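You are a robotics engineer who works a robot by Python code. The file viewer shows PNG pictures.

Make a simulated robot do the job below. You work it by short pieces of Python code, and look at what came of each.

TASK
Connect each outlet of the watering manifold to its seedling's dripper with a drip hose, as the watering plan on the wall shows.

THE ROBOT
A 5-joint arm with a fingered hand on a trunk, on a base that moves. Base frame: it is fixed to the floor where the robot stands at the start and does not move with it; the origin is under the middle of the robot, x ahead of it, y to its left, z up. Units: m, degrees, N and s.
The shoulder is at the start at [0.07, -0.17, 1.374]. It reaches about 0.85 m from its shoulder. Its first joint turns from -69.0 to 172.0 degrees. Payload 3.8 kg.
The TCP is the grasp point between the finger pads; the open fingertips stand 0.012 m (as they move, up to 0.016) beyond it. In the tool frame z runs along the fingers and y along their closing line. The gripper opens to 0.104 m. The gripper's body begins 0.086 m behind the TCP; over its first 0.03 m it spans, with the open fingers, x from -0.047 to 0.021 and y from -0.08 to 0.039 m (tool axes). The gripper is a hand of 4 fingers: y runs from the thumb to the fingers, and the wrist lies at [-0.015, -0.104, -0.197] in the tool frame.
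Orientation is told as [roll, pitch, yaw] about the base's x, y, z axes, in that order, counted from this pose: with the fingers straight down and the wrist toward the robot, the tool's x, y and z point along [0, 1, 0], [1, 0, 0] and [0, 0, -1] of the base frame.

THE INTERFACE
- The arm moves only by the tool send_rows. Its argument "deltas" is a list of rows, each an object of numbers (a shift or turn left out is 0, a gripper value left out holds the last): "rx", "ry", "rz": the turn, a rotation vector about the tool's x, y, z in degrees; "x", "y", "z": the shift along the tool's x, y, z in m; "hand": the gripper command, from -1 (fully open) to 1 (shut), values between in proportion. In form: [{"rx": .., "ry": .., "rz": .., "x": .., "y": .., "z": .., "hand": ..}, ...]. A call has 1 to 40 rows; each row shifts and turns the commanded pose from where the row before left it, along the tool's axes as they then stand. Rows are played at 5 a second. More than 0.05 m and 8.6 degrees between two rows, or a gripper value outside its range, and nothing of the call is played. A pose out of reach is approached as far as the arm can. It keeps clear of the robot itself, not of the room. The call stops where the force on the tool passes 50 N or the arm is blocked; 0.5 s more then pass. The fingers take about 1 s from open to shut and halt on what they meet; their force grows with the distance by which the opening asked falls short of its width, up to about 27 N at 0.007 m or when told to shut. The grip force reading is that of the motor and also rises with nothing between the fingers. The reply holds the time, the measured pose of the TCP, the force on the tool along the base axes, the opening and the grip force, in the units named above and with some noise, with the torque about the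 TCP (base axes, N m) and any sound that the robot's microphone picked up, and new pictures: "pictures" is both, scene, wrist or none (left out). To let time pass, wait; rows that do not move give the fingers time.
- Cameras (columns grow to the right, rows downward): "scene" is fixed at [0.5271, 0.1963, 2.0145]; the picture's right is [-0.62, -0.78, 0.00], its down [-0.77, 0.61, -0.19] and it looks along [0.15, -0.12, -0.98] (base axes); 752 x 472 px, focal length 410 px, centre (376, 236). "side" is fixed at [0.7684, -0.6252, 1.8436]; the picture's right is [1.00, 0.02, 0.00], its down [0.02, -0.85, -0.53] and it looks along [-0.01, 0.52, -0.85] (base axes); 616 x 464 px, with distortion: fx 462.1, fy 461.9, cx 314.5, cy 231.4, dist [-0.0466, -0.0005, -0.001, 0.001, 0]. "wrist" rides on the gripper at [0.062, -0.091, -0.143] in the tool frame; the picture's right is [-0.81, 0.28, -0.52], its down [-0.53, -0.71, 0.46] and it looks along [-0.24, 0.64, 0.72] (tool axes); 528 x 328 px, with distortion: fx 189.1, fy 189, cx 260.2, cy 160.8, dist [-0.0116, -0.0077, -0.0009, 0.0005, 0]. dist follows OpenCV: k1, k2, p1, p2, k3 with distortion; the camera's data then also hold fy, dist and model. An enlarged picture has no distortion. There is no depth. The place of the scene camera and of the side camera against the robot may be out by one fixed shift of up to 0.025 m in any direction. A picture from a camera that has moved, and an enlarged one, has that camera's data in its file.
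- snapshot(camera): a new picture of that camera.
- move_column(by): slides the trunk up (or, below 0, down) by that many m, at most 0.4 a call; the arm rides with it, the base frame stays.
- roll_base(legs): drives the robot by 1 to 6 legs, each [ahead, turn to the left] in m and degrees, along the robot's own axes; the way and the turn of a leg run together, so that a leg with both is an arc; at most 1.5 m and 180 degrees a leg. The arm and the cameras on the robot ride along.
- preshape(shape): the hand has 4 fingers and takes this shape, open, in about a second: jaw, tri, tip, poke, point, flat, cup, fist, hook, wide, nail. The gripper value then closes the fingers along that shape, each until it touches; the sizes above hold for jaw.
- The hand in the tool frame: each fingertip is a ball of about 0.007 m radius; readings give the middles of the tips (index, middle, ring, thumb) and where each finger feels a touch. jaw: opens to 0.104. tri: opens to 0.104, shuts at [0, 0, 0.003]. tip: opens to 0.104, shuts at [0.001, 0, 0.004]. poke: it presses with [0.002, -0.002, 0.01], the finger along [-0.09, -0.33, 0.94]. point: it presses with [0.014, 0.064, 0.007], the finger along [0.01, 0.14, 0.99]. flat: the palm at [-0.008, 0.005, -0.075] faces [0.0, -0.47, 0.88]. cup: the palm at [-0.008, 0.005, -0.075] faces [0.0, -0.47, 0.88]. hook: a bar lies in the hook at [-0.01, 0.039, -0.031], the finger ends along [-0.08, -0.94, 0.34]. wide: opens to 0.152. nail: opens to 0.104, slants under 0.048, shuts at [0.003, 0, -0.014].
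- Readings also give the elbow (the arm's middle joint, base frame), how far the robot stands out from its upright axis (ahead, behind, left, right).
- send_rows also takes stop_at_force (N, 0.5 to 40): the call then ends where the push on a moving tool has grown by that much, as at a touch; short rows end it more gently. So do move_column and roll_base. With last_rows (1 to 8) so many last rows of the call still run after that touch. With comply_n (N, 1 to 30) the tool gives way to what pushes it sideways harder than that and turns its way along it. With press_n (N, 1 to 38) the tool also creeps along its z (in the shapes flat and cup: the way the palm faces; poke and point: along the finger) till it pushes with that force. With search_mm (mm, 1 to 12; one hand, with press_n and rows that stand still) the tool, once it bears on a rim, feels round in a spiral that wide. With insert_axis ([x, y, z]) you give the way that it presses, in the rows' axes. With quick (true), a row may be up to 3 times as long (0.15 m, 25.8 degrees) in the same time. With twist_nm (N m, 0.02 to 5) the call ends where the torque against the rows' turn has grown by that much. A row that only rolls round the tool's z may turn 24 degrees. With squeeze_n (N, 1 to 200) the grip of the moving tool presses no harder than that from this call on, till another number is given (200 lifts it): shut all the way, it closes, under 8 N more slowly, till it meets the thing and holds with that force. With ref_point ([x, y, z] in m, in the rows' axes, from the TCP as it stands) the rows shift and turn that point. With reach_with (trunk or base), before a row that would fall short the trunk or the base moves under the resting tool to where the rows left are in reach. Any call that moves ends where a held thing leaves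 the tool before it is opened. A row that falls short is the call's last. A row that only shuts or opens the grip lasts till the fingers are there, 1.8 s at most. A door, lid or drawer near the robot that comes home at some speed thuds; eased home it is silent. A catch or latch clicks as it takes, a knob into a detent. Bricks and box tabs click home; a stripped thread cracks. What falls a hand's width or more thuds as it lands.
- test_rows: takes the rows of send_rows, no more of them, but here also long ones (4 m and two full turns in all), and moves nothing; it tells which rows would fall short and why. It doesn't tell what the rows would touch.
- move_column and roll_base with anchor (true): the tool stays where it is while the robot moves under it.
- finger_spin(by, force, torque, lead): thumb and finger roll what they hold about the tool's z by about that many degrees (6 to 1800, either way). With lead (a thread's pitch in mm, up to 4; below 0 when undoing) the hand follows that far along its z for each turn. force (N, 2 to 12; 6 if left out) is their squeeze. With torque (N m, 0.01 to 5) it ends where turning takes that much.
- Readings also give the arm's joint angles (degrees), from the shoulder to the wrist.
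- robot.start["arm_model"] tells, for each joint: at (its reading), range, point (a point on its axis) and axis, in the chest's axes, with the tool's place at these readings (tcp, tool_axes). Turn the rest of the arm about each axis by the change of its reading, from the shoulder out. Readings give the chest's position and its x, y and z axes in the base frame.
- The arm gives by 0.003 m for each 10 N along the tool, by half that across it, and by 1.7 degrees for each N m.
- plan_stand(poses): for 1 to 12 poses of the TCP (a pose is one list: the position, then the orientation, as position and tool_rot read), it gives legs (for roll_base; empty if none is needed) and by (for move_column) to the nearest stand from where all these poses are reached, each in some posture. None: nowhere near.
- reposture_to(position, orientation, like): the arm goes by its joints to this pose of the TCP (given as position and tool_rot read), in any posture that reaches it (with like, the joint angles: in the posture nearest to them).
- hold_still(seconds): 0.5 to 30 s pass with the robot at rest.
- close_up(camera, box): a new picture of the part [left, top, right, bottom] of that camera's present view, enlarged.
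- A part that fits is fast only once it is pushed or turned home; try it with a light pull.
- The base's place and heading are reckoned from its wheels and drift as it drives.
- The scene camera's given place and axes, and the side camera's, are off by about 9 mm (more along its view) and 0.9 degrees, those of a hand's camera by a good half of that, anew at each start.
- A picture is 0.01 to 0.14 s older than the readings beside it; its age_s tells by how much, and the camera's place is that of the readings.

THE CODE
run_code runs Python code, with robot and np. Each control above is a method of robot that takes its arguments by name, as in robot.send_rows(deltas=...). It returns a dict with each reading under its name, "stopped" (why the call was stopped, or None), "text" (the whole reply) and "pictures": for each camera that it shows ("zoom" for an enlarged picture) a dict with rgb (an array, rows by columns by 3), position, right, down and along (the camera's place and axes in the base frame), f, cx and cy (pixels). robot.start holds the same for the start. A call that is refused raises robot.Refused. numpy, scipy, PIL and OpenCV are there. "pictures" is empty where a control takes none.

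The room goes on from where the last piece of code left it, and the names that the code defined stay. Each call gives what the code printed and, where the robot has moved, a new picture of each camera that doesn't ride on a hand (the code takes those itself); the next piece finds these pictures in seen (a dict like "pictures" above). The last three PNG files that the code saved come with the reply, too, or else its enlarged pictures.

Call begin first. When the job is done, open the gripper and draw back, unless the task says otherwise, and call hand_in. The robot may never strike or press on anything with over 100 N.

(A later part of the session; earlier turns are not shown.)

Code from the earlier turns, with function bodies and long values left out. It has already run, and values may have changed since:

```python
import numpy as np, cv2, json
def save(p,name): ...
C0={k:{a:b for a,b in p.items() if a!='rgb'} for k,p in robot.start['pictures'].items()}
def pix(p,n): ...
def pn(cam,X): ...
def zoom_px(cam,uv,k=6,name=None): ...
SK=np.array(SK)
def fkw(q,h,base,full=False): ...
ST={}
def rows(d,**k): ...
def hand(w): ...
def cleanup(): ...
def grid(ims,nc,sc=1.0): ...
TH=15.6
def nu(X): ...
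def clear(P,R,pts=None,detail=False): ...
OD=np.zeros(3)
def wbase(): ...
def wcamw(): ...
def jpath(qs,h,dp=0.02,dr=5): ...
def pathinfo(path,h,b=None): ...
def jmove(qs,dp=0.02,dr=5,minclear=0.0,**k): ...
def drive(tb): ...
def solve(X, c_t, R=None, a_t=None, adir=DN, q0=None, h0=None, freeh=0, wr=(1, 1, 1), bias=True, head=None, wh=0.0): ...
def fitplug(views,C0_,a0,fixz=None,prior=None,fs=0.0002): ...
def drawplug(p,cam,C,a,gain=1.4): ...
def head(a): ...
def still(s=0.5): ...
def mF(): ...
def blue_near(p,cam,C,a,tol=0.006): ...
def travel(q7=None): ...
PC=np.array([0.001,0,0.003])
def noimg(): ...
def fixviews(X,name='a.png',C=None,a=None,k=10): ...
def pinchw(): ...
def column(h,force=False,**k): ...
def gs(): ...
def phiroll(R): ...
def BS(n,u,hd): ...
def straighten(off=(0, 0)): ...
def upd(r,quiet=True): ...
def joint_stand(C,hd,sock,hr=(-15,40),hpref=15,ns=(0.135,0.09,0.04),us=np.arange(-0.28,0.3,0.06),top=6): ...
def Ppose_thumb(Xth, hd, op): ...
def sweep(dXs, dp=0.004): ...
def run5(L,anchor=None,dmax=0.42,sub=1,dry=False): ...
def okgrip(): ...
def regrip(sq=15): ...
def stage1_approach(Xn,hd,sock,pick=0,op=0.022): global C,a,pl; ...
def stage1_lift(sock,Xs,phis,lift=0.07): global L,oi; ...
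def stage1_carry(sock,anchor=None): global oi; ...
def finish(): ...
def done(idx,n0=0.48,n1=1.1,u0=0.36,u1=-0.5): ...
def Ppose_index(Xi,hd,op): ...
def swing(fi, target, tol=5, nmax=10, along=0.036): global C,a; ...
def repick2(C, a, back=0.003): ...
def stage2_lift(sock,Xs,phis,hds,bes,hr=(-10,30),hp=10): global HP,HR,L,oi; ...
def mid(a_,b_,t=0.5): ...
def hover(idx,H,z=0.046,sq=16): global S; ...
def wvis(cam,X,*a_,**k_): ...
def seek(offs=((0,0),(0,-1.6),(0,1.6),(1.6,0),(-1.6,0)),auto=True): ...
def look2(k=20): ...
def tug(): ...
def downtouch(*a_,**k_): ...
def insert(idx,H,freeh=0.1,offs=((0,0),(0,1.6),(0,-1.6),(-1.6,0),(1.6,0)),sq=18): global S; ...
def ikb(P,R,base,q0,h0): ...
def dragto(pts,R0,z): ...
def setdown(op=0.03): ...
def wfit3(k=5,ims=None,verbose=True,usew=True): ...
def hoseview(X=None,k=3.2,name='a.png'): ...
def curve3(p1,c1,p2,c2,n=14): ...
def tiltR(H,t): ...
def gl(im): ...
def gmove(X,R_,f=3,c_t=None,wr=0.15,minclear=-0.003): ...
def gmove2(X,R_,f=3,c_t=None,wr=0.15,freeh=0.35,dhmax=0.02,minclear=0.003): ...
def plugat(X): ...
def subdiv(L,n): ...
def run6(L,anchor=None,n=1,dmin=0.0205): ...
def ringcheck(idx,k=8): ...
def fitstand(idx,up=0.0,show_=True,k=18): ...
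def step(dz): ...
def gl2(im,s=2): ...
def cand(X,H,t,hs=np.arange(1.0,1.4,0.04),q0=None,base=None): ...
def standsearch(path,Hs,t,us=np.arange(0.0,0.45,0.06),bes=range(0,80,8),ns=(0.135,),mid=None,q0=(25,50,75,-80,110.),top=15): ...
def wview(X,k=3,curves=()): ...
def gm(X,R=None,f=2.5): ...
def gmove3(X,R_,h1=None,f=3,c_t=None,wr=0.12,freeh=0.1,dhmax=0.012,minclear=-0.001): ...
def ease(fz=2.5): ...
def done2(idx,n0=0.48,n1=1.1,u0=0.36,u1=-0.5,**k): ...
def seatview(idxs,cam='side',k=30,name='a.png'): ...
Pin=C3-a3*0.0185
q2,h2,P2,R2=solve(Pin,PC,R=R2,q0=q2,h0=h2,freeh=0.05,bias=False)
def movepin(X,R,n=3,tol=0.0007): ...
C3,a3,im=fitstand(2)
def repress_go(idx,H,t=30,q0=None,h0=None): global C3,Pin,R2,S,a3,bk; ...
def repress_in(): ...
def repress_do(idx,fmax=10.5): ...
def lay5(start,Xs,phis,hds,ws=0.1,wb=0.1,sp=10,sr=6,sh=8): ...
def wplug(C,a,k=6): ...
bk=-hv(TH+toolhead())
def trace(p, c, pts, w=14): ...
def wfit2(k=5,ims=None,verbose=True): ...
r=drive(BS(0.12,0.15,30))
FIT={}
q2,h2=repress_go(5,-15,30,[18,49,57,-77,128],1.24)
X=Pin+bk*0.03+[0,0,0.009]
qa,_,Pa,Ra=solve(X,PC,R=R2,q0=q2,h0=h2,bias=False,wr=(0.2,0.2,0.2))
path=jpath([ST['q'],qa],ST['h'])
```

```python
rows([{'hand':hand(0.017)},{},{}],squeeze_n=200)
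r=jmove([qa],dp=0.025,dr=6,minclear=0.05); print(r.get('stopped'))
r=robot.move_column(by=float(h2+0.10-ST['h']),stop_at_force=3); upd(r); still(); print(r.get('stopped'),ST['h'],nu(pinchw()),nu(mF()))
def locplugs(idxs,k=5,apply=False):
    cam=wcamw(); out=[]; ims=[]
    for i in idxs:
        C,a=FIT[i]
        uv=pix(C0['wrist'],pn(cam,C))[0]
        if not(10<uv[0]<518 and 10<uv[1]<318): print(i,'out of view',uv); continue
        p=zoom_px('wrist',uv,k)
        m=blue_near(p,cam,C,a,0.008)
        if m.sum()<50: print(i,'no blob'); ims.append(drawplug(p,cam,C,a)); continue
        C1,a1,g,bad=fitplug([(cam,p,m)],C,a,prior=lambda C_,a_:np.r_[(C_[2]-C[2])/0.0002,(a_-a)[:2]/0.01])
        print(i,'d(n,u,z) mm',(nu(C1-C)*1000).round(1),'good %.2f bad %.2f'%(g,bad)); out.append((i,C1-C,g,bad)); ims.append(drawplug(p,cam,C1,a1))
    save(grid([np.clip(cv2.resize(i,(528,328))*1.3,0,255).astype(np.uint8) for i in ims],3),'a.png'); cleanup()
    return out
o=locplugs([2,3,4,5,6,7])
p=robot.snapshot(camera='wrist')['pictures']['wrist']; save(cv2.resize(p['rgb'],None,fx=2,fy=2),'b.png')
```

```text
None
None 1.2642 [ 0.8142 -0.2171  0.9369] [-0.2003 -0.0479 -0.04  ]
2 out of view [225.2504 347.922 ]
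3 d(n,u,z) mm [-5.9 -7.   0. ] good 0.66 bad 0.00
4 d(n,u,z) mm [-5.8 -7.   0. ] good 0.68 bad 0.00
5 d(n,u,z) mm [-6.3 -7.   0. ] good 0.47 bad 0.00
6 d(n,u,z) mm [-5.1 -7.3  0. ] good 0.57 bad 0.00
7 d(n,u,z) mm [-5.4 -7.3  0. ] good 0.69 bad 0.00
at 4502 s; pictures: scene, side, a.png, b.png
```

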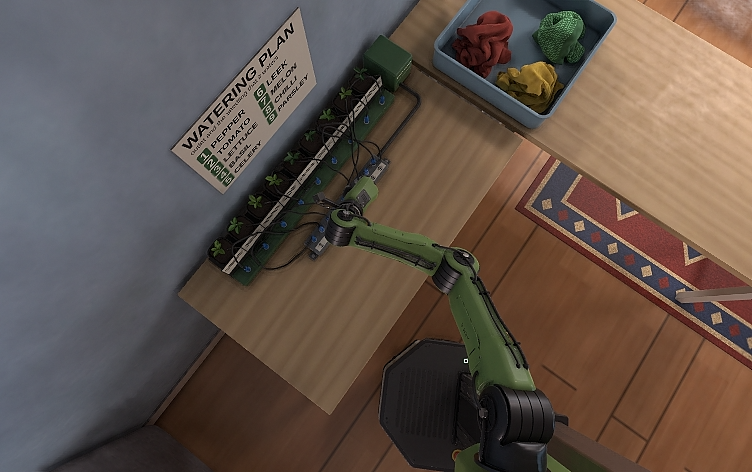

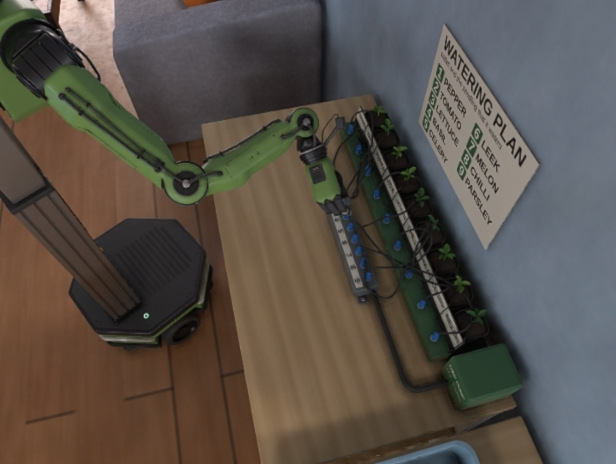

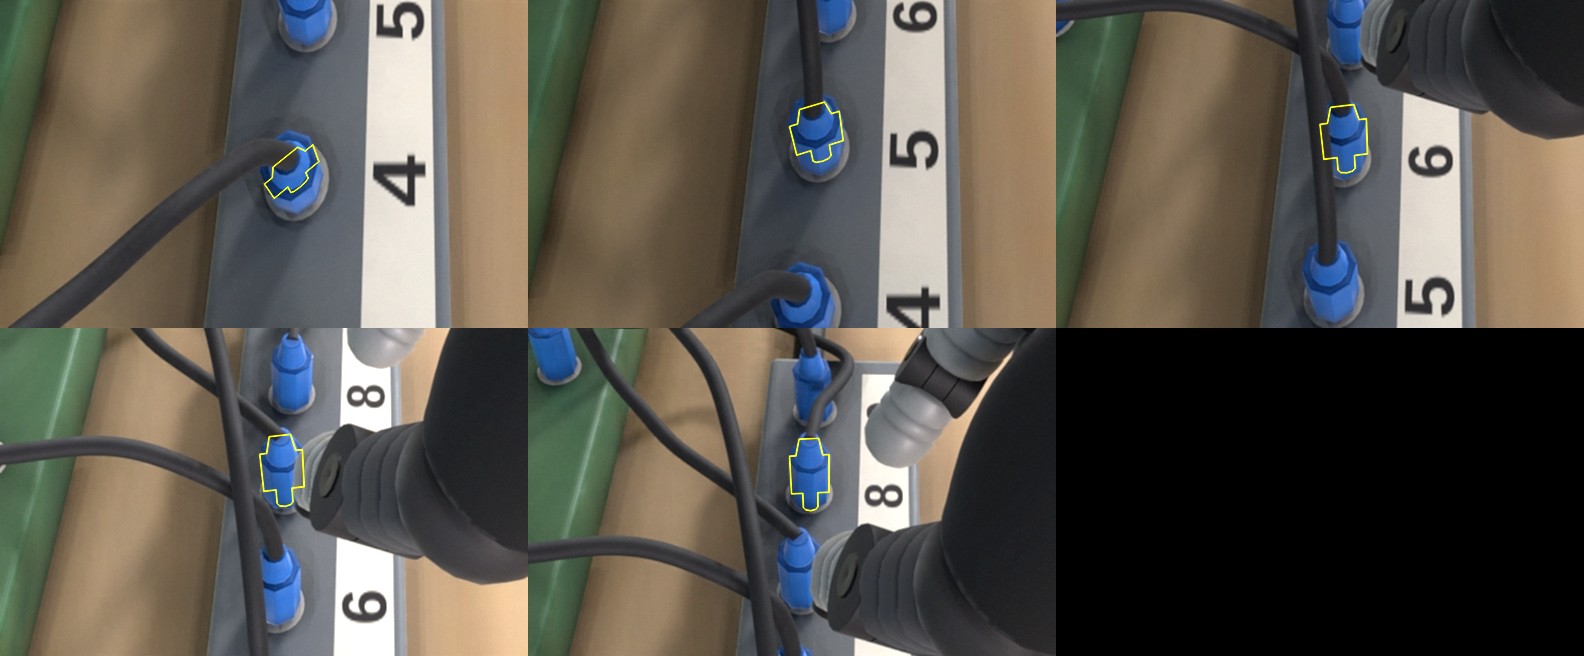

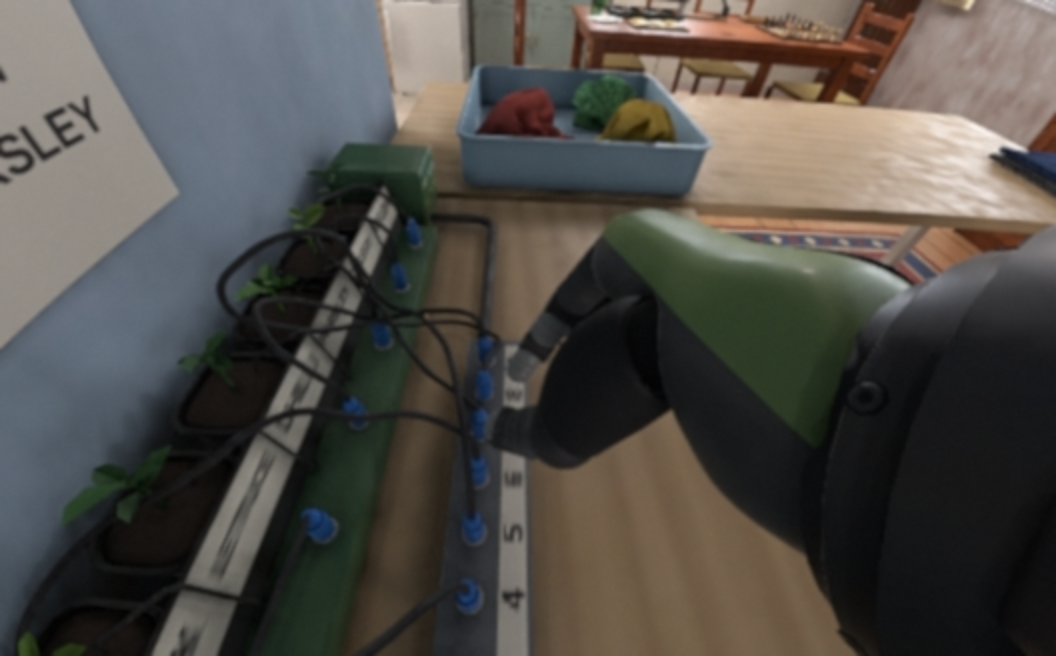

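```python
d=np.mean([x[1] for x in o],0); OD=OD.copy(); OD[:2]-=d[:2]; still()
o=locplugs([3,4,6,7]); print(nu(pinchw()))
q2,h2=repress_go(5,-15,30,[18,49,57,-77,128],1.20)
cleanup(); noimg()
```

```text
3 d(n,u,z) mm [0.  0.5 0. ] good 0.67 bad 0.00
4 d(n,u,z) mm [-0.1  0.5  0. ] good 0.67 bad 0.00
6 d(n,u,z) mm [0.4 0.4 0. ] good 0.57 bad 0.00
7 d(n,u,z) mm [0.1 0.6 0. ] good 0.71 bad 0.00
[ 0.82   -0.21    0.9369]
5 C-S [ 0.3 -1.1 13.5] tilt 1.9 head 78 good 0.63 bad 0.00 tip [  0.4  -0.3 -10.7]
[ 19.3  49.5  69.  -89.5 126.2] 1.1875874732821219 (np.float64(-29.999323412217485), np.float64(-0.006420352156767772)) -15.000629157424754 cond 0.371397069626449
at 4503 s; pictures: scene, side, a.png, z.png
```

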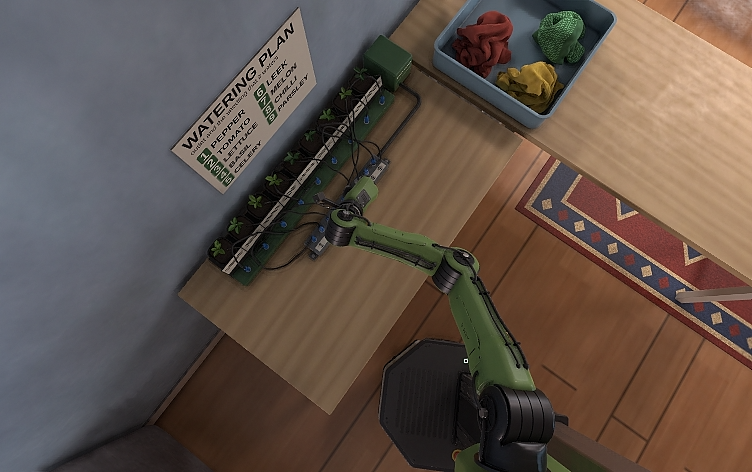

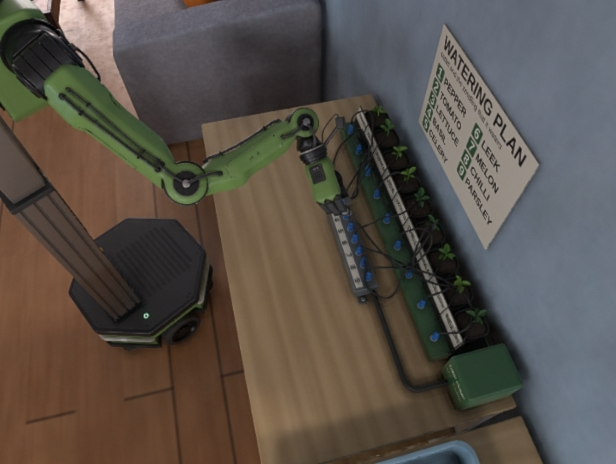

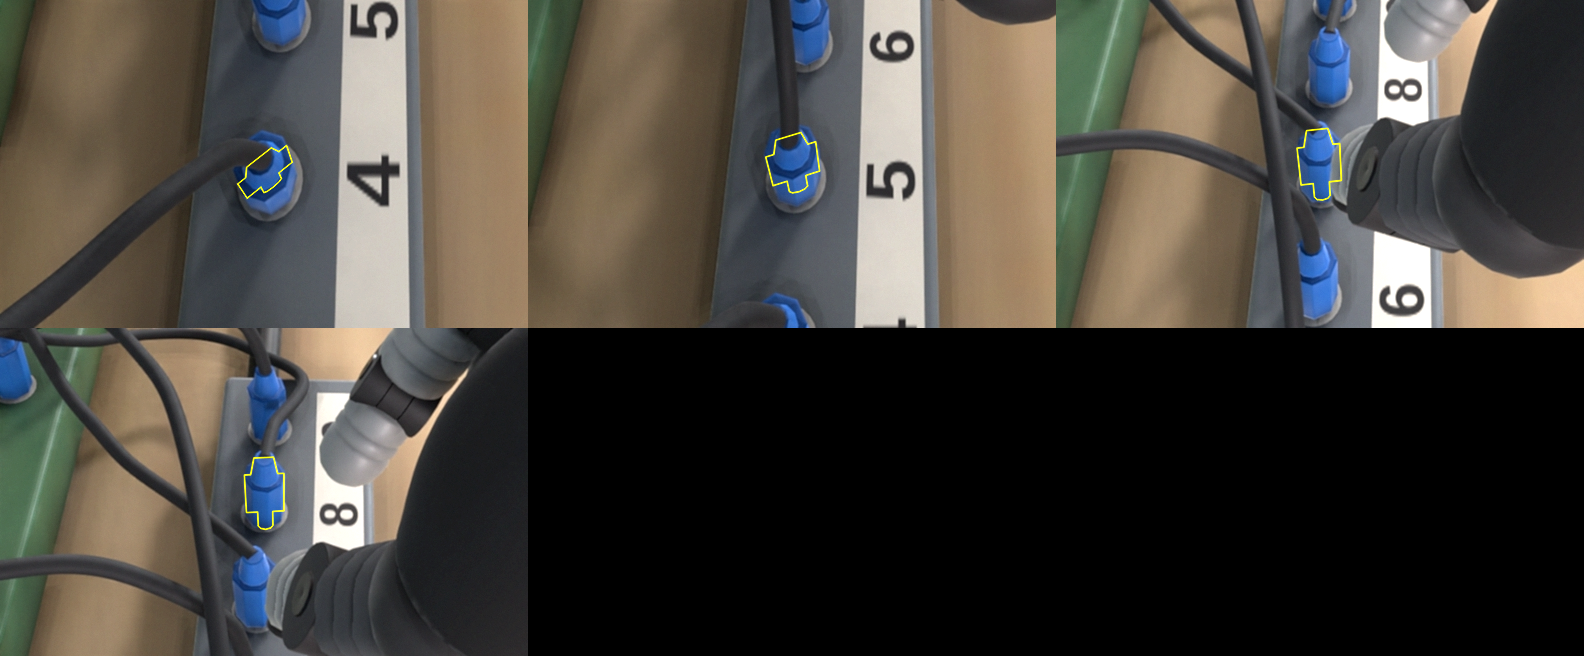

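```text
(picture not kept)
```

```python
X=Pin+bk*0.03+[0,0,0.009]
qa,_,Pa,Ra=solve(X,PC,R=R2,q0=q2,h0=h2,bias=False,wr=(0.2,0.2,0.2)); print(qa.round(1),h2,phiroll(Ra),head(Ra[:,0]))
r=jmove([qa],dp=0.01,dr=4,minclear=0.03); print(r.get('stopped'))
r=robot.move_column(by=float(h2-ST['h']),stop_at_force=3); upd(r); still(); print(r.get('stopped'),ST['h'],(nu(pinchw()-X)*1000).round(1),nu(mF()))
repress_in()
```

```text
[ 13.   50.8  79.  -96.9 130.4] 1.1875874732821219 (np.float64(-30.546085844342205), np.float64(3.0362765875841666)) -14.572203858473898
None
None 1.1876 [-0.4  0.5 -1. ] [ 0.4232  0.2141 -0.07  ]
[-0.   0.1 -0.2] [ 0.4  1.7 -1.5]
[-0.7  0.2  0.3] [-0.7 -1.6  0.9]
[-0.5 -0.1  0.7] [ 0.  -0.5 -0.2]
tips d [ 0.  30.8  1.4] w 16.5 g 0.0
at 4514 s; pictures: scene, side, a.png
```

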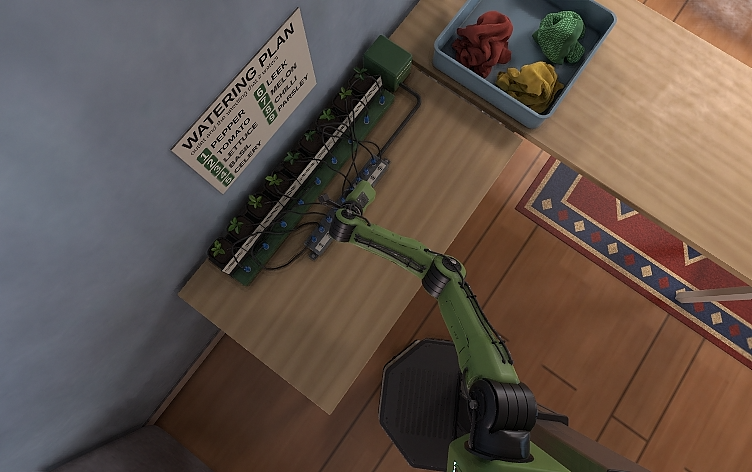

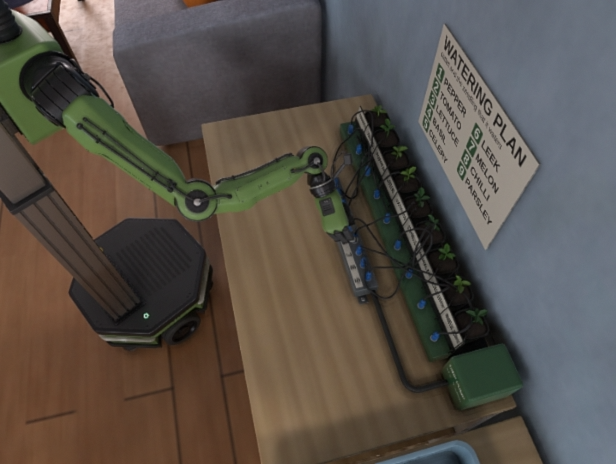

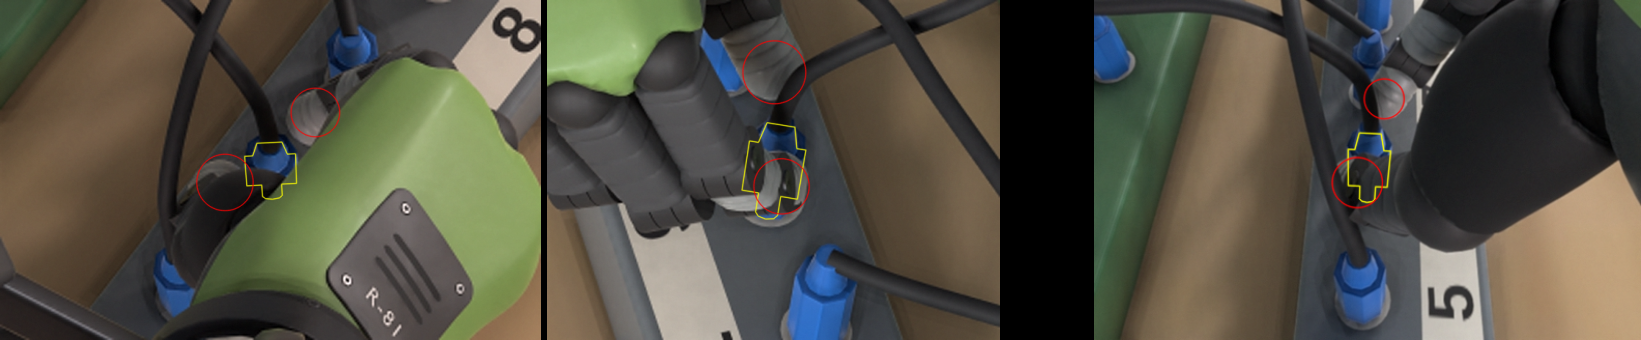

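```python
repress_do(5); cleanup(); noimg()
```

```text
touch [([1.0, 4.9, 4.7], 'z 65.1'), None, None, ([-0.9, -3.4, 4.9], 'z 64.0')]
tips d [ 1.5 19.2  1.1] w 2.9 g 5.3 [-0.7  0.3  0.5] [ 1.8 -0.4 30.9]
None None tips d [ 1.  16.2  1.3] w 2.8 g 12.4 [0.1 0.3 4.4] [ 0.3  0.4 32.2]
None None tips d [ 1.  16.2  1.3] w 2.9 g 11.4 [-0.3 -0.3  7.8] [ 0.9 -1.2 30.2]
None None tips d [ 1.  16.2  1.3] w 2.9 g 12.1 [-0.5 -0.1  9.7] [ 0.5 -0.3 29.7]
None None tips d [ 0.6 16.7  1.2] w 3.0 g 12.2 [-1.8  1.6  4.6] [-0.  -0.9 30.4]
None None tips d [ 0.6 16.7  1.2] w 3.0 g 12.3 [-1.8  1.2  9.5] [-0.  -0.9 30. ]
None None tips d [ 0.  16.8  1. ] w 3.1 g 11.8 [-1.8  0.4 14. ] [ 2.9 -0.2 29.6]
eased [-0.9  1.   1.1] tips d [ 1.  16.5  0.8] w 2.8 g 5.4
[ 0.2  0.2 -0.1] [ 0.9 -1.  -2.1]
5 C-S [ 0.9 -0.8 12.1] tilt 2.6 head 150 good 0.59 bad 0.00 tip [ -0.1  -0.2 -12.1]
at 4539 s; pictures: scene, side, z.png
```

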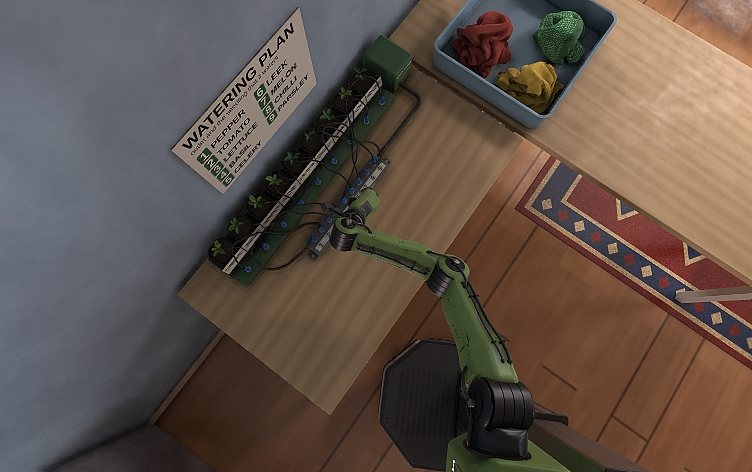

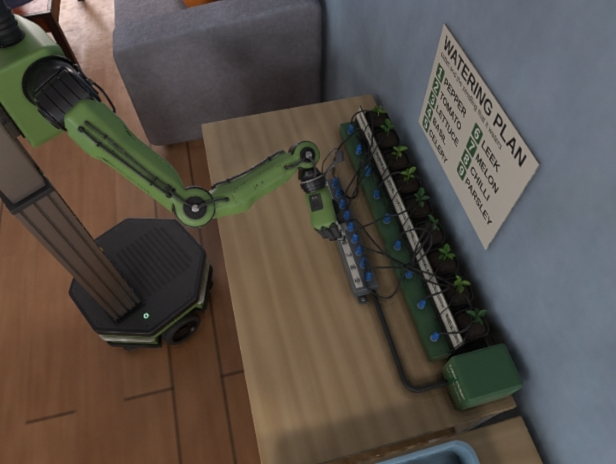

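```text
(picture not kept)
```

```python
q2,h2=repress_go(6,-15,30,ST['q'],ST['h'])
X=Pin+bk*0.03+[0,0,0.009]
print((nu(X-pinchw())*1000).round(1), h2-ST['h'])
if np.linalg.norm(C3-FIT[6][0])<0.002:
    ok=gmove3(X,R2,h1=h2,wr=0.2); print(ok)
    if ok: repress_in()
```

```text
6 C-S [ 0.3 -0.4 12.9] tilt 1.1 head 177 good 0.73 bad 0.01 tip [ -0.2  -0.4 -11.3]
[ 18.7  49.3  58.9 -79.  126.7] 1.2269648351782325 (np.float64(-30.00232426760193), np.float64(0.018343156163682678)) -14.997930812746915 cond 0.3303133525400042
[ -1.8 -37.1   2.7] 0.049364835178232536
[ 0.813 -0.255  0.836] phi -31 roll 3 xhead -15 F [ 0.5 -0.1 -0.3] tips d [-0.1 30.3  0.4] w 18.1 g 0.1 [ 11.  51.  70. -87. 132.] 1.226
True
[-0.1 -0.2  0.2] [ 1.8  1.8 -0.7]
[-0.1 -0.4  0.2] [-2.4 -0.7  1.3]
[-0.4  0.3 -0.1] [ 1.3 -0.4 -0.8]
[ 0.4 -0.2  0.7] [-0.1 -1.2 -0.6]
tips d [-0.1 30.3  0.4] w 18.1 g 0.0
at 4556 s; pictures: scene, side, a.png
```

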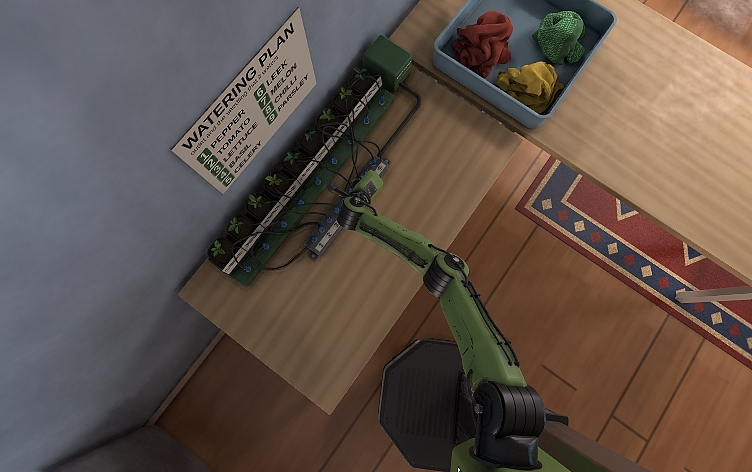

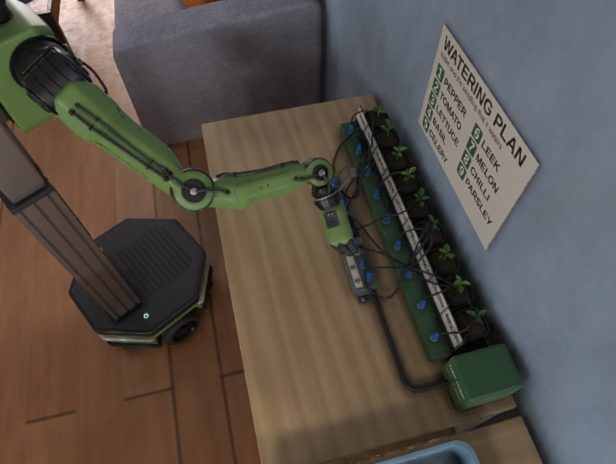

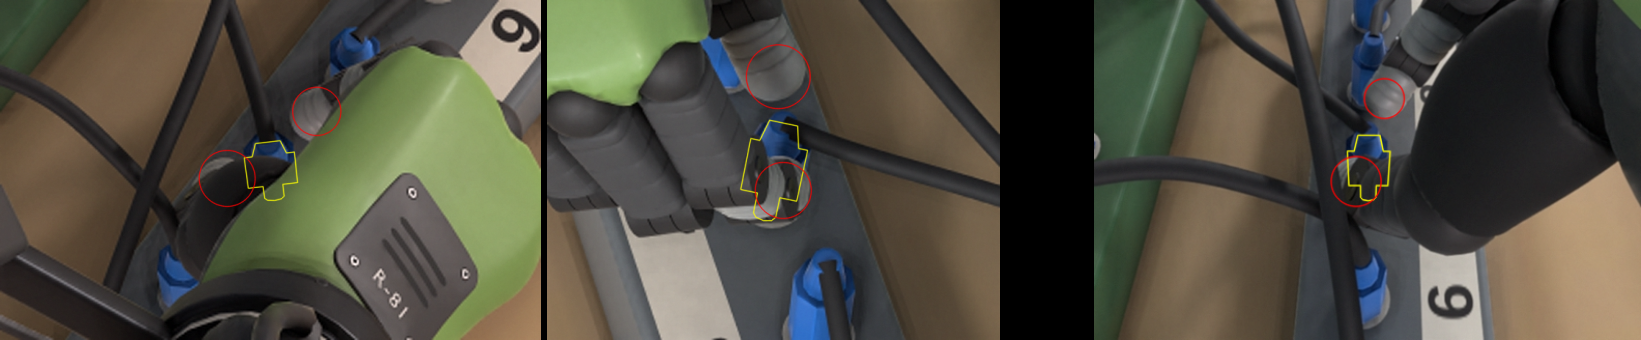

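```python
repress_do(6); cleanup(); seatview([5,6,7,8]); cleanup()
```

```text
touch [([0.0, 5.0, 5.7], 'z 63.4'), None, None, ([0.0, -4.4, 4.4], 'z 64.6')]
tips d [ 0.6 18.1  0.9] w 2.5 g 5.5 [-0.9 -0.4  1.2] [-0.5 -0.5 30.6]
None None tips d [-0.1 17.5  1.3] w 2.9 g 12.1 [-0.7 -0.4  5. ] [ 1.4  0.1 30.3]
None None tips d [-0.1 17.5  1.3] w 2.9 g 11.9 [-0.9 -0.5  8.1] [ 1.2  0.4 30.7]
None None tips d [-0.1 17.5  1.3] w 3.0 g 11.9 [-2.7 -1.  11.4] [ 0.5 -0.4 29.4]
eased [-0.6 -0.5  1.2] tips d [ 0.8 17.9  1.9] w 4.5 g 5.7
[ 0.7 -0.5 -0. ] [ 0.2  0.4 -0.9]
6 C-S [ 0.5 -0.3 12.2] tilt 1.8 head 177 good 0.72 bad 0.01 tip [ -0.2  -0.3 -12. ]
at 4574 s; pictures: scene, side, a.png
```

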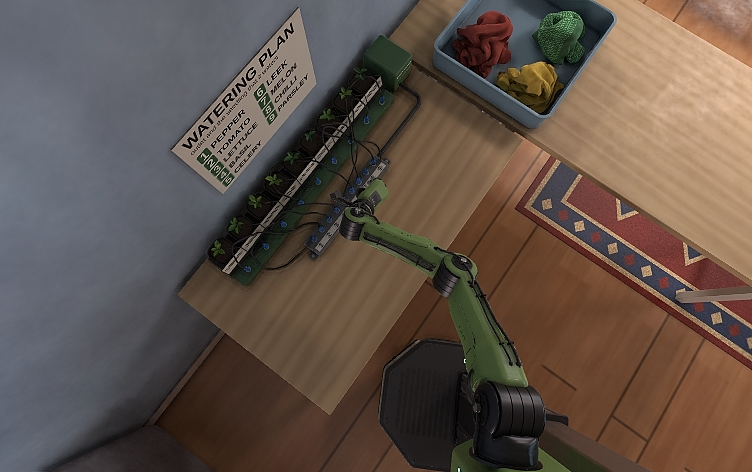

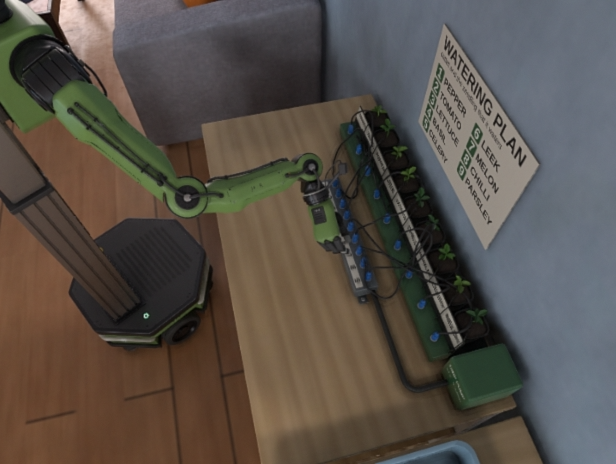

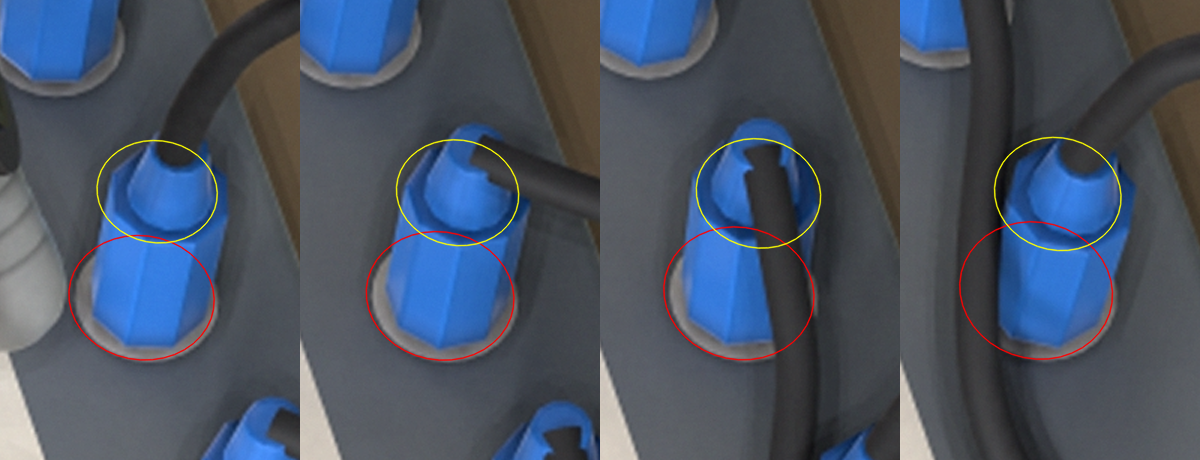

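```python
q2,h2=repress_go(7,-15,30,ST['q'],ST['h'])
X=Pin+bk*0.03+[0,0,0.009]
print((nu(X-pinchw())*1000).round(1), h2-ST['h'])
if np.linalg.norm(C3-FIT[7][0])<0.002:
    ok=gmove3(X,R2,h1=h2,wr=0.2); print(ok)
    fixviews(C3+[0,0,0.02],'a.png',C3,a3,k=9); cleanup()
```

```text
7 C-S [-0.3  0.2 12.8] tilt 1.5 head -72 good 0.66 bad 0.00 tip [ -0.1  -0.4 -11.4]
[ 20.6  49.6  47.9 -69.1 125.3] 1.2492208993869052 (np.float64(-30.00080754281298), np.float64(0.007183589557680894)) -14.999314653507753 cond 0.2711469211107359
[ -1.  -36.7   1.6] 0.022020899386905102
[ 0.813 -0.292  0.833] phi -31 roll 4 xhead -15 F [-0.4 -0.1  0.4] tips d [ 0.9 31.9  1.4] w 19.3 g 0.1 [ 12.  51.  61. -78. 132.] 1.246
True
at 4580 s; pictures: scene, side, a.png
```

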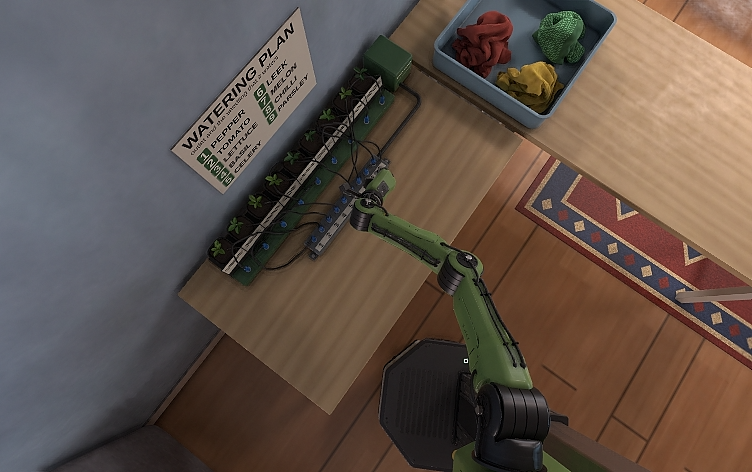

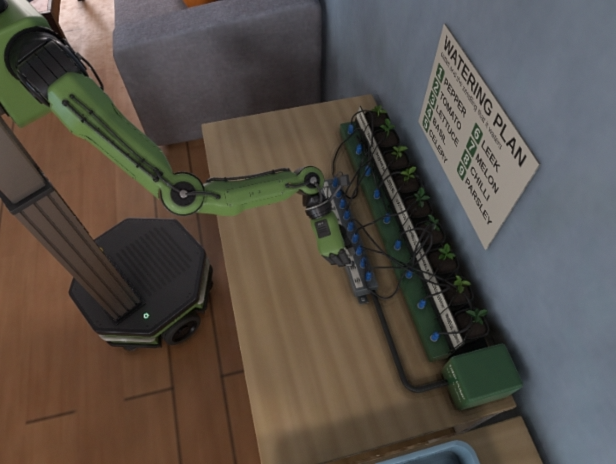

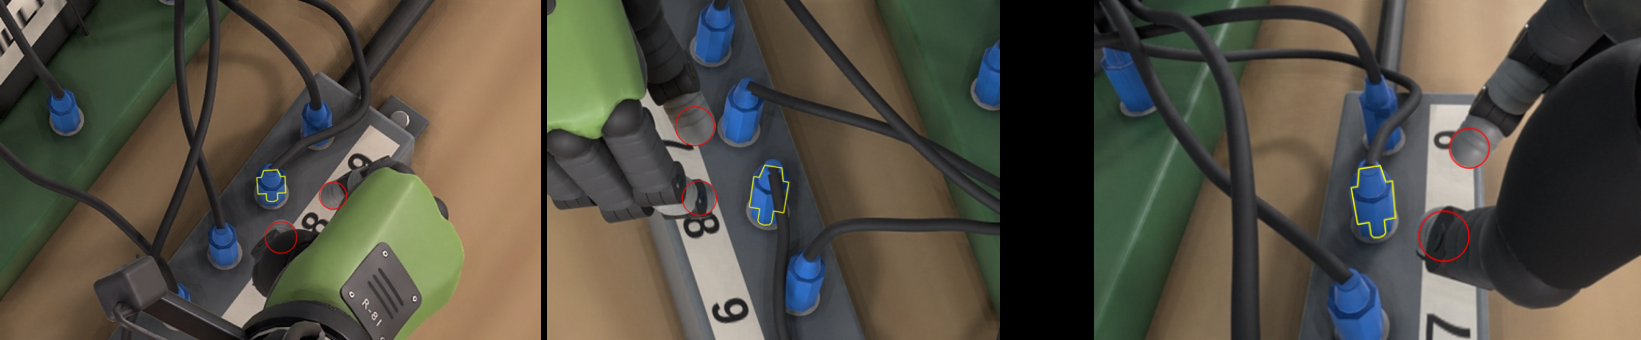

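```python
movepin(Pin+bk*0.014+[0,0,0.0],R2,n=1); movepin(Pin+[0,0,0.0],R2)
fixviews(C3,'a.png',C3,a3,k=14); cleanup(); print(gs())
```

```text
[-0.6  0.   0.4] [1.1 0.3 0.8]
[-1.4  0.3  0.6] [-1.4 -2.1  0.9]
[-1.4 -0.2  0.6] [-0.7  2.3 -0.8]
[-2.   0.5 -0.2] [ 0.6 -1.   0.3]
tips d [ 0.8 31.6  0.9] w 18.2 g 0.0
at 4586 s; pictures: scene, side, a.png
```

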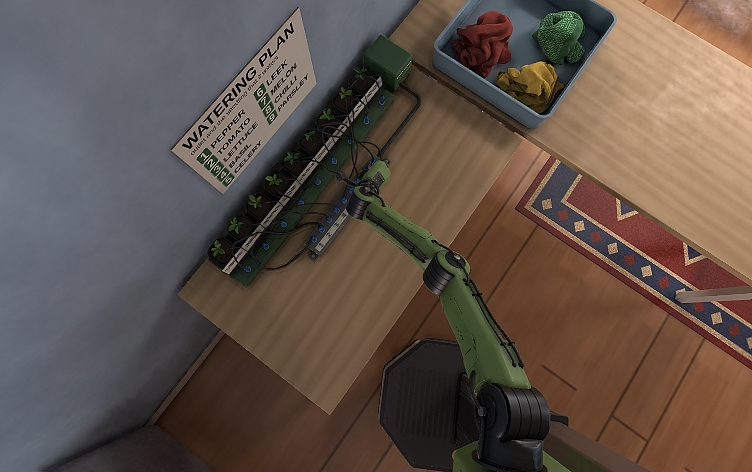

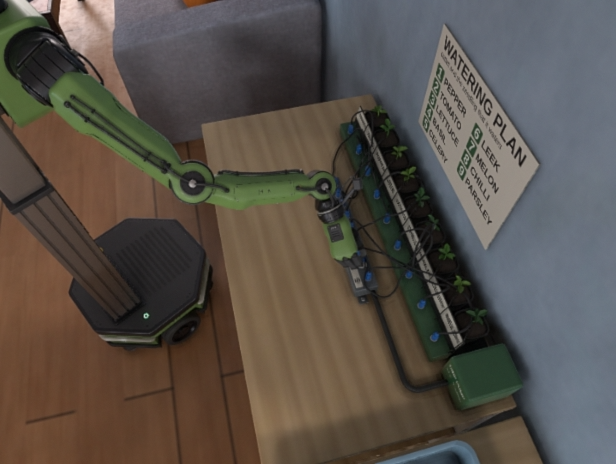

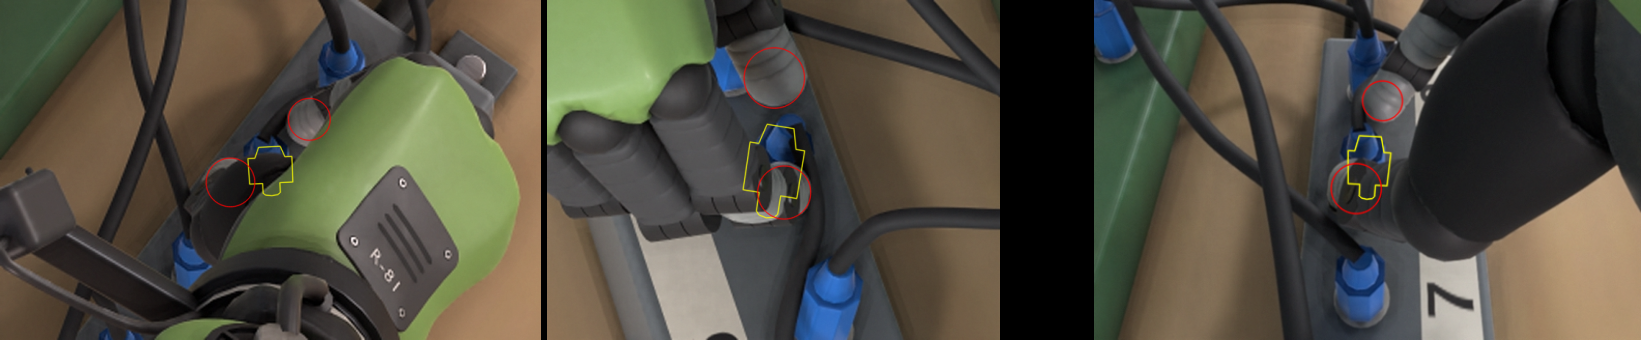

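```python
repress_do(7); cleanup(); seatview([5,6,7,8]); cleanup()
```

```text
touch [([-0.6, 6.5, 7.0], 'z 62.4'), None, None, ([-0.4, -5.8, 5.2], 'z 64.1')]
tips d [ 2.3 19.7  1.6] w 3.3 g 5.0 [-1.8 -0.6  1.5] [-1.2  0.2 31. ]
None None tips d [ 2.3 19.7  1.6] w 3.7 g 5.1 [-1.6 -0.1  6. ] [-1.4  0.2 30.5]
None None tips d [ 1.  20.1  1.8] w 3.8 g 5.0 [-3.1  0.1  8.7] [ 0.   0.2 28.8]
None None tips d [ 1.  20.9  2.1] w 3.9 g 4.2 [-4.2  0.2 12.8] [ 0.3  0.3 28.3]
eased [-1.2 -0.3  1. ] tips d [ 1.7 20.7  1.9] w 3.5 g 4.9
[-0.   0.2  0.1] [ 0.7 -0.7 -0.8]
7 C-S [ 0.7  0.1 12.9] tilt 2.4 head -162 good 0.67 bad 0.00 tip [ -0.3  -0.2 -11.3]
at 4605 s; pictures: scene, side, a.png
```

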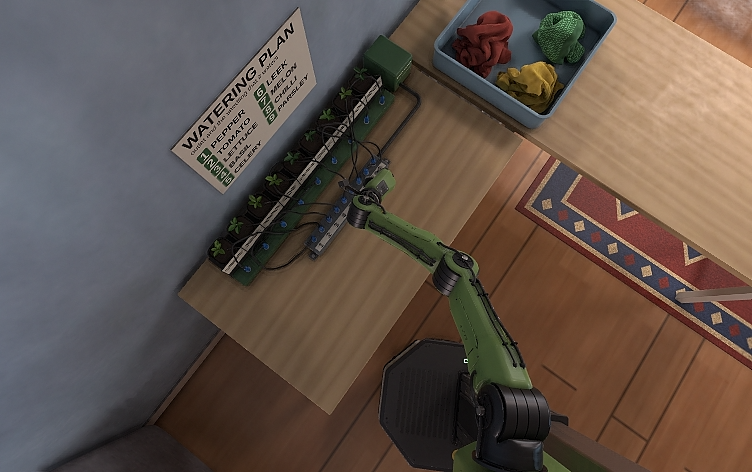

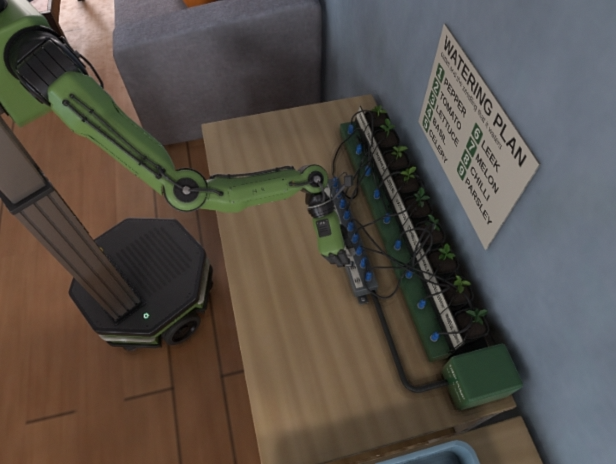

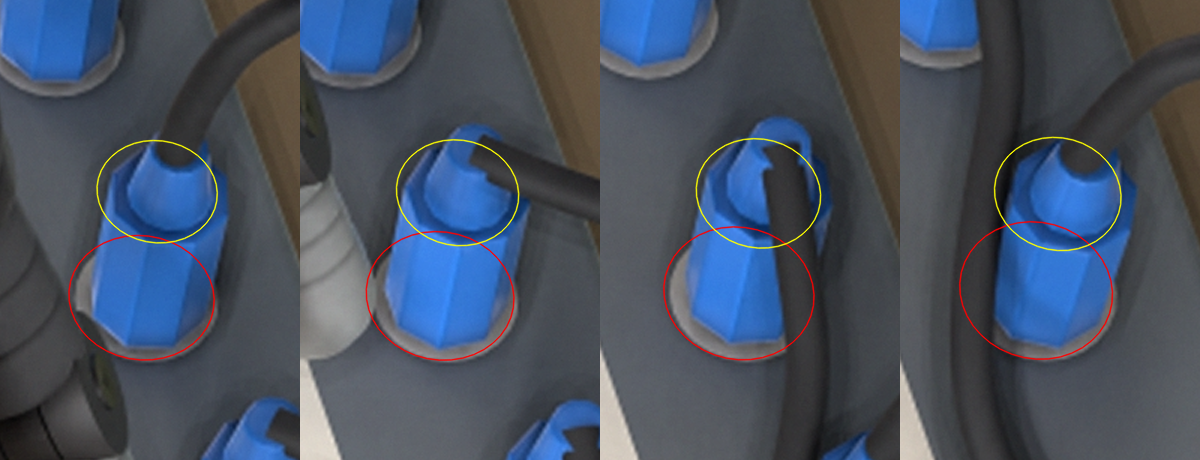

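```python
cam=wcamw(); ims=[]
for i in (5,6,7,8):
    uv=pix(C0['wrist'],pn(cam,SK[i]+[0,0,0.014]))[0]; p=zoom_px('wrist',uv,6)
    im=np.clip(p['rgb']*1.3,0,255).astype(np.uint8); ims.append(cv2.resize(im,None,fx=1.5,fy=1.5,interpolation=cv2.INTER_CUBIC))
save(grid(ims,2),'a.png'); cleanup()
```

```text
at 4605 s; pictures: a.png
```

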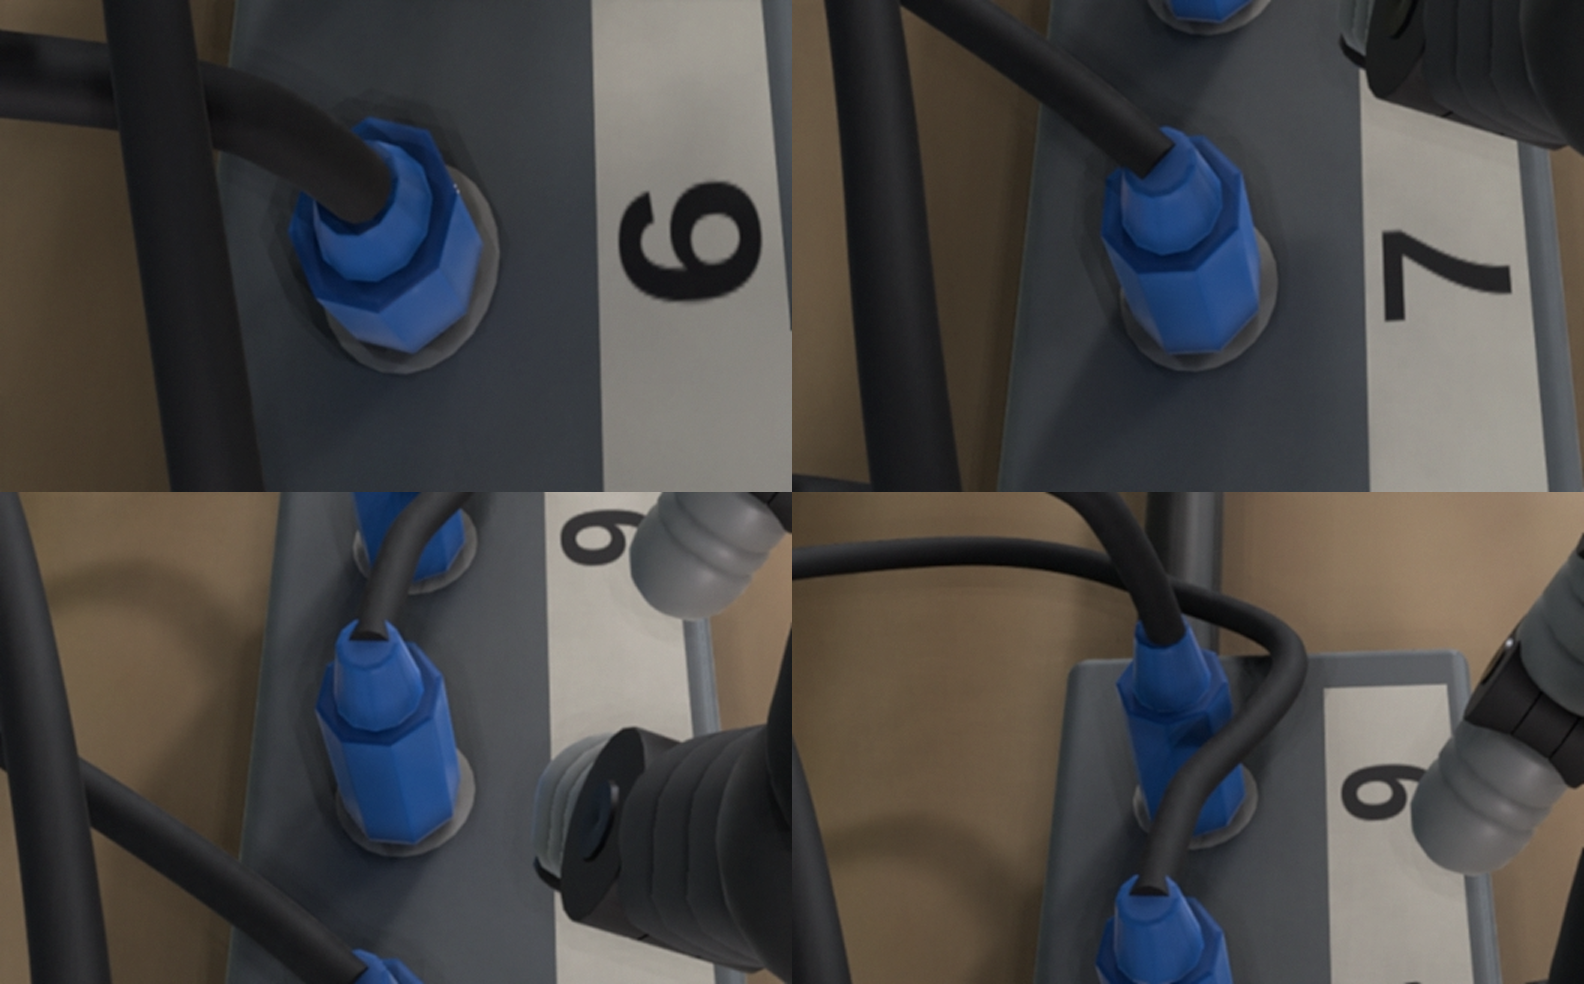

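```python
movepin(pinchw()+bk*0.025+[0,0,0.004],R2,n=1)
r=robot.move_column(by=0.16,stop_at_force=3); upd(r); still(); print(r.get('stopped'),ST['h'],nu(pinchw()),nu(mF()))
if not r.get('stopped'):
    column(1.42); r=travel(); print(r.get('stopped'), ST['q'].round(), ST['h'])
    for i in (4,5,6,7,8): C,a,_=fitstand(i); FIT[i]=(C,a)
cleanup(); noimg()
```

```text
[-0.1 -0.1  0. ] [-1.2 -0.4  0.9]
None 1.4126 [ 0.7864 -0.2883  0.9992] [-0.1446  0.7464 -0.06  ]
None [  0.  10. 120. -60. 138.] 1.4226
4 C-S [ 0.7 -0.3 12.1] tilt 1.8 head -154 good 0.63 bad 0.00 tip [  0.   -0.6 -12.1]
5 C-S [ 0.9 -0.7 12. ] tilt 2.4 head 160 good 0.60 bad 0.00 tip [ -0.1  -0.3 -12.2]
6 C-S [ 0.5 -0.4 12.3] tilt 1.8 head 177 good 0.73 bad 0.00 tip [ -0.2  -0.3 -11.9]
7 C-S [ 0.7  0.1 12.9] tilt 2.5 head -163 good 0.68 bad 0.00 tip [ -0.3  -0.2 -11.3]
8 C-S [ 1.2 -0.8 12.2] tilt 1.8 head 152 good 0.57 bad 0.00 tip [  0.5  -0.4 -12. ]
at 4625 s; pictures: scene, side, z.png
```

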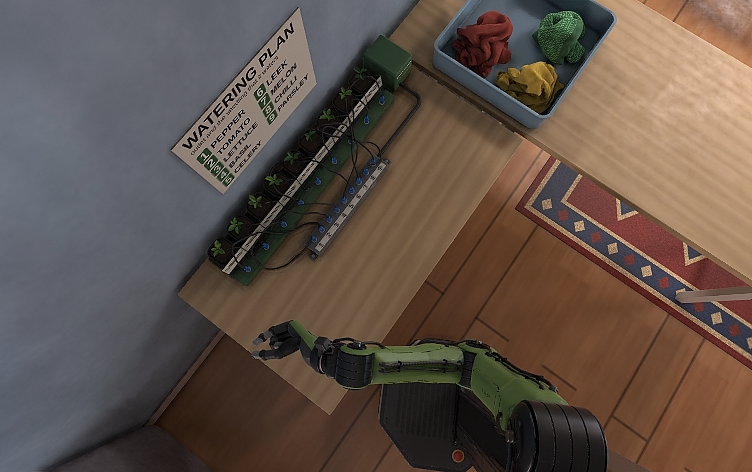

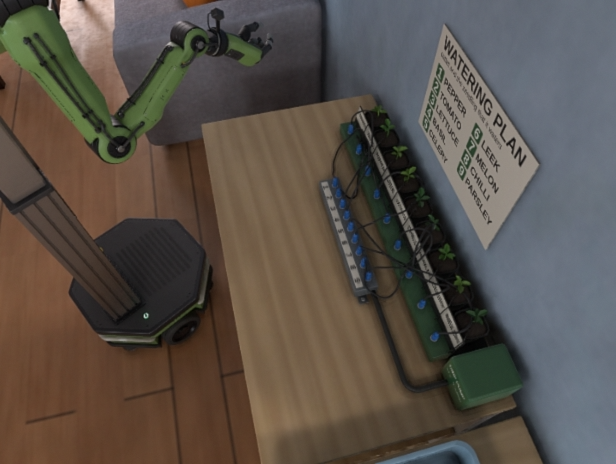

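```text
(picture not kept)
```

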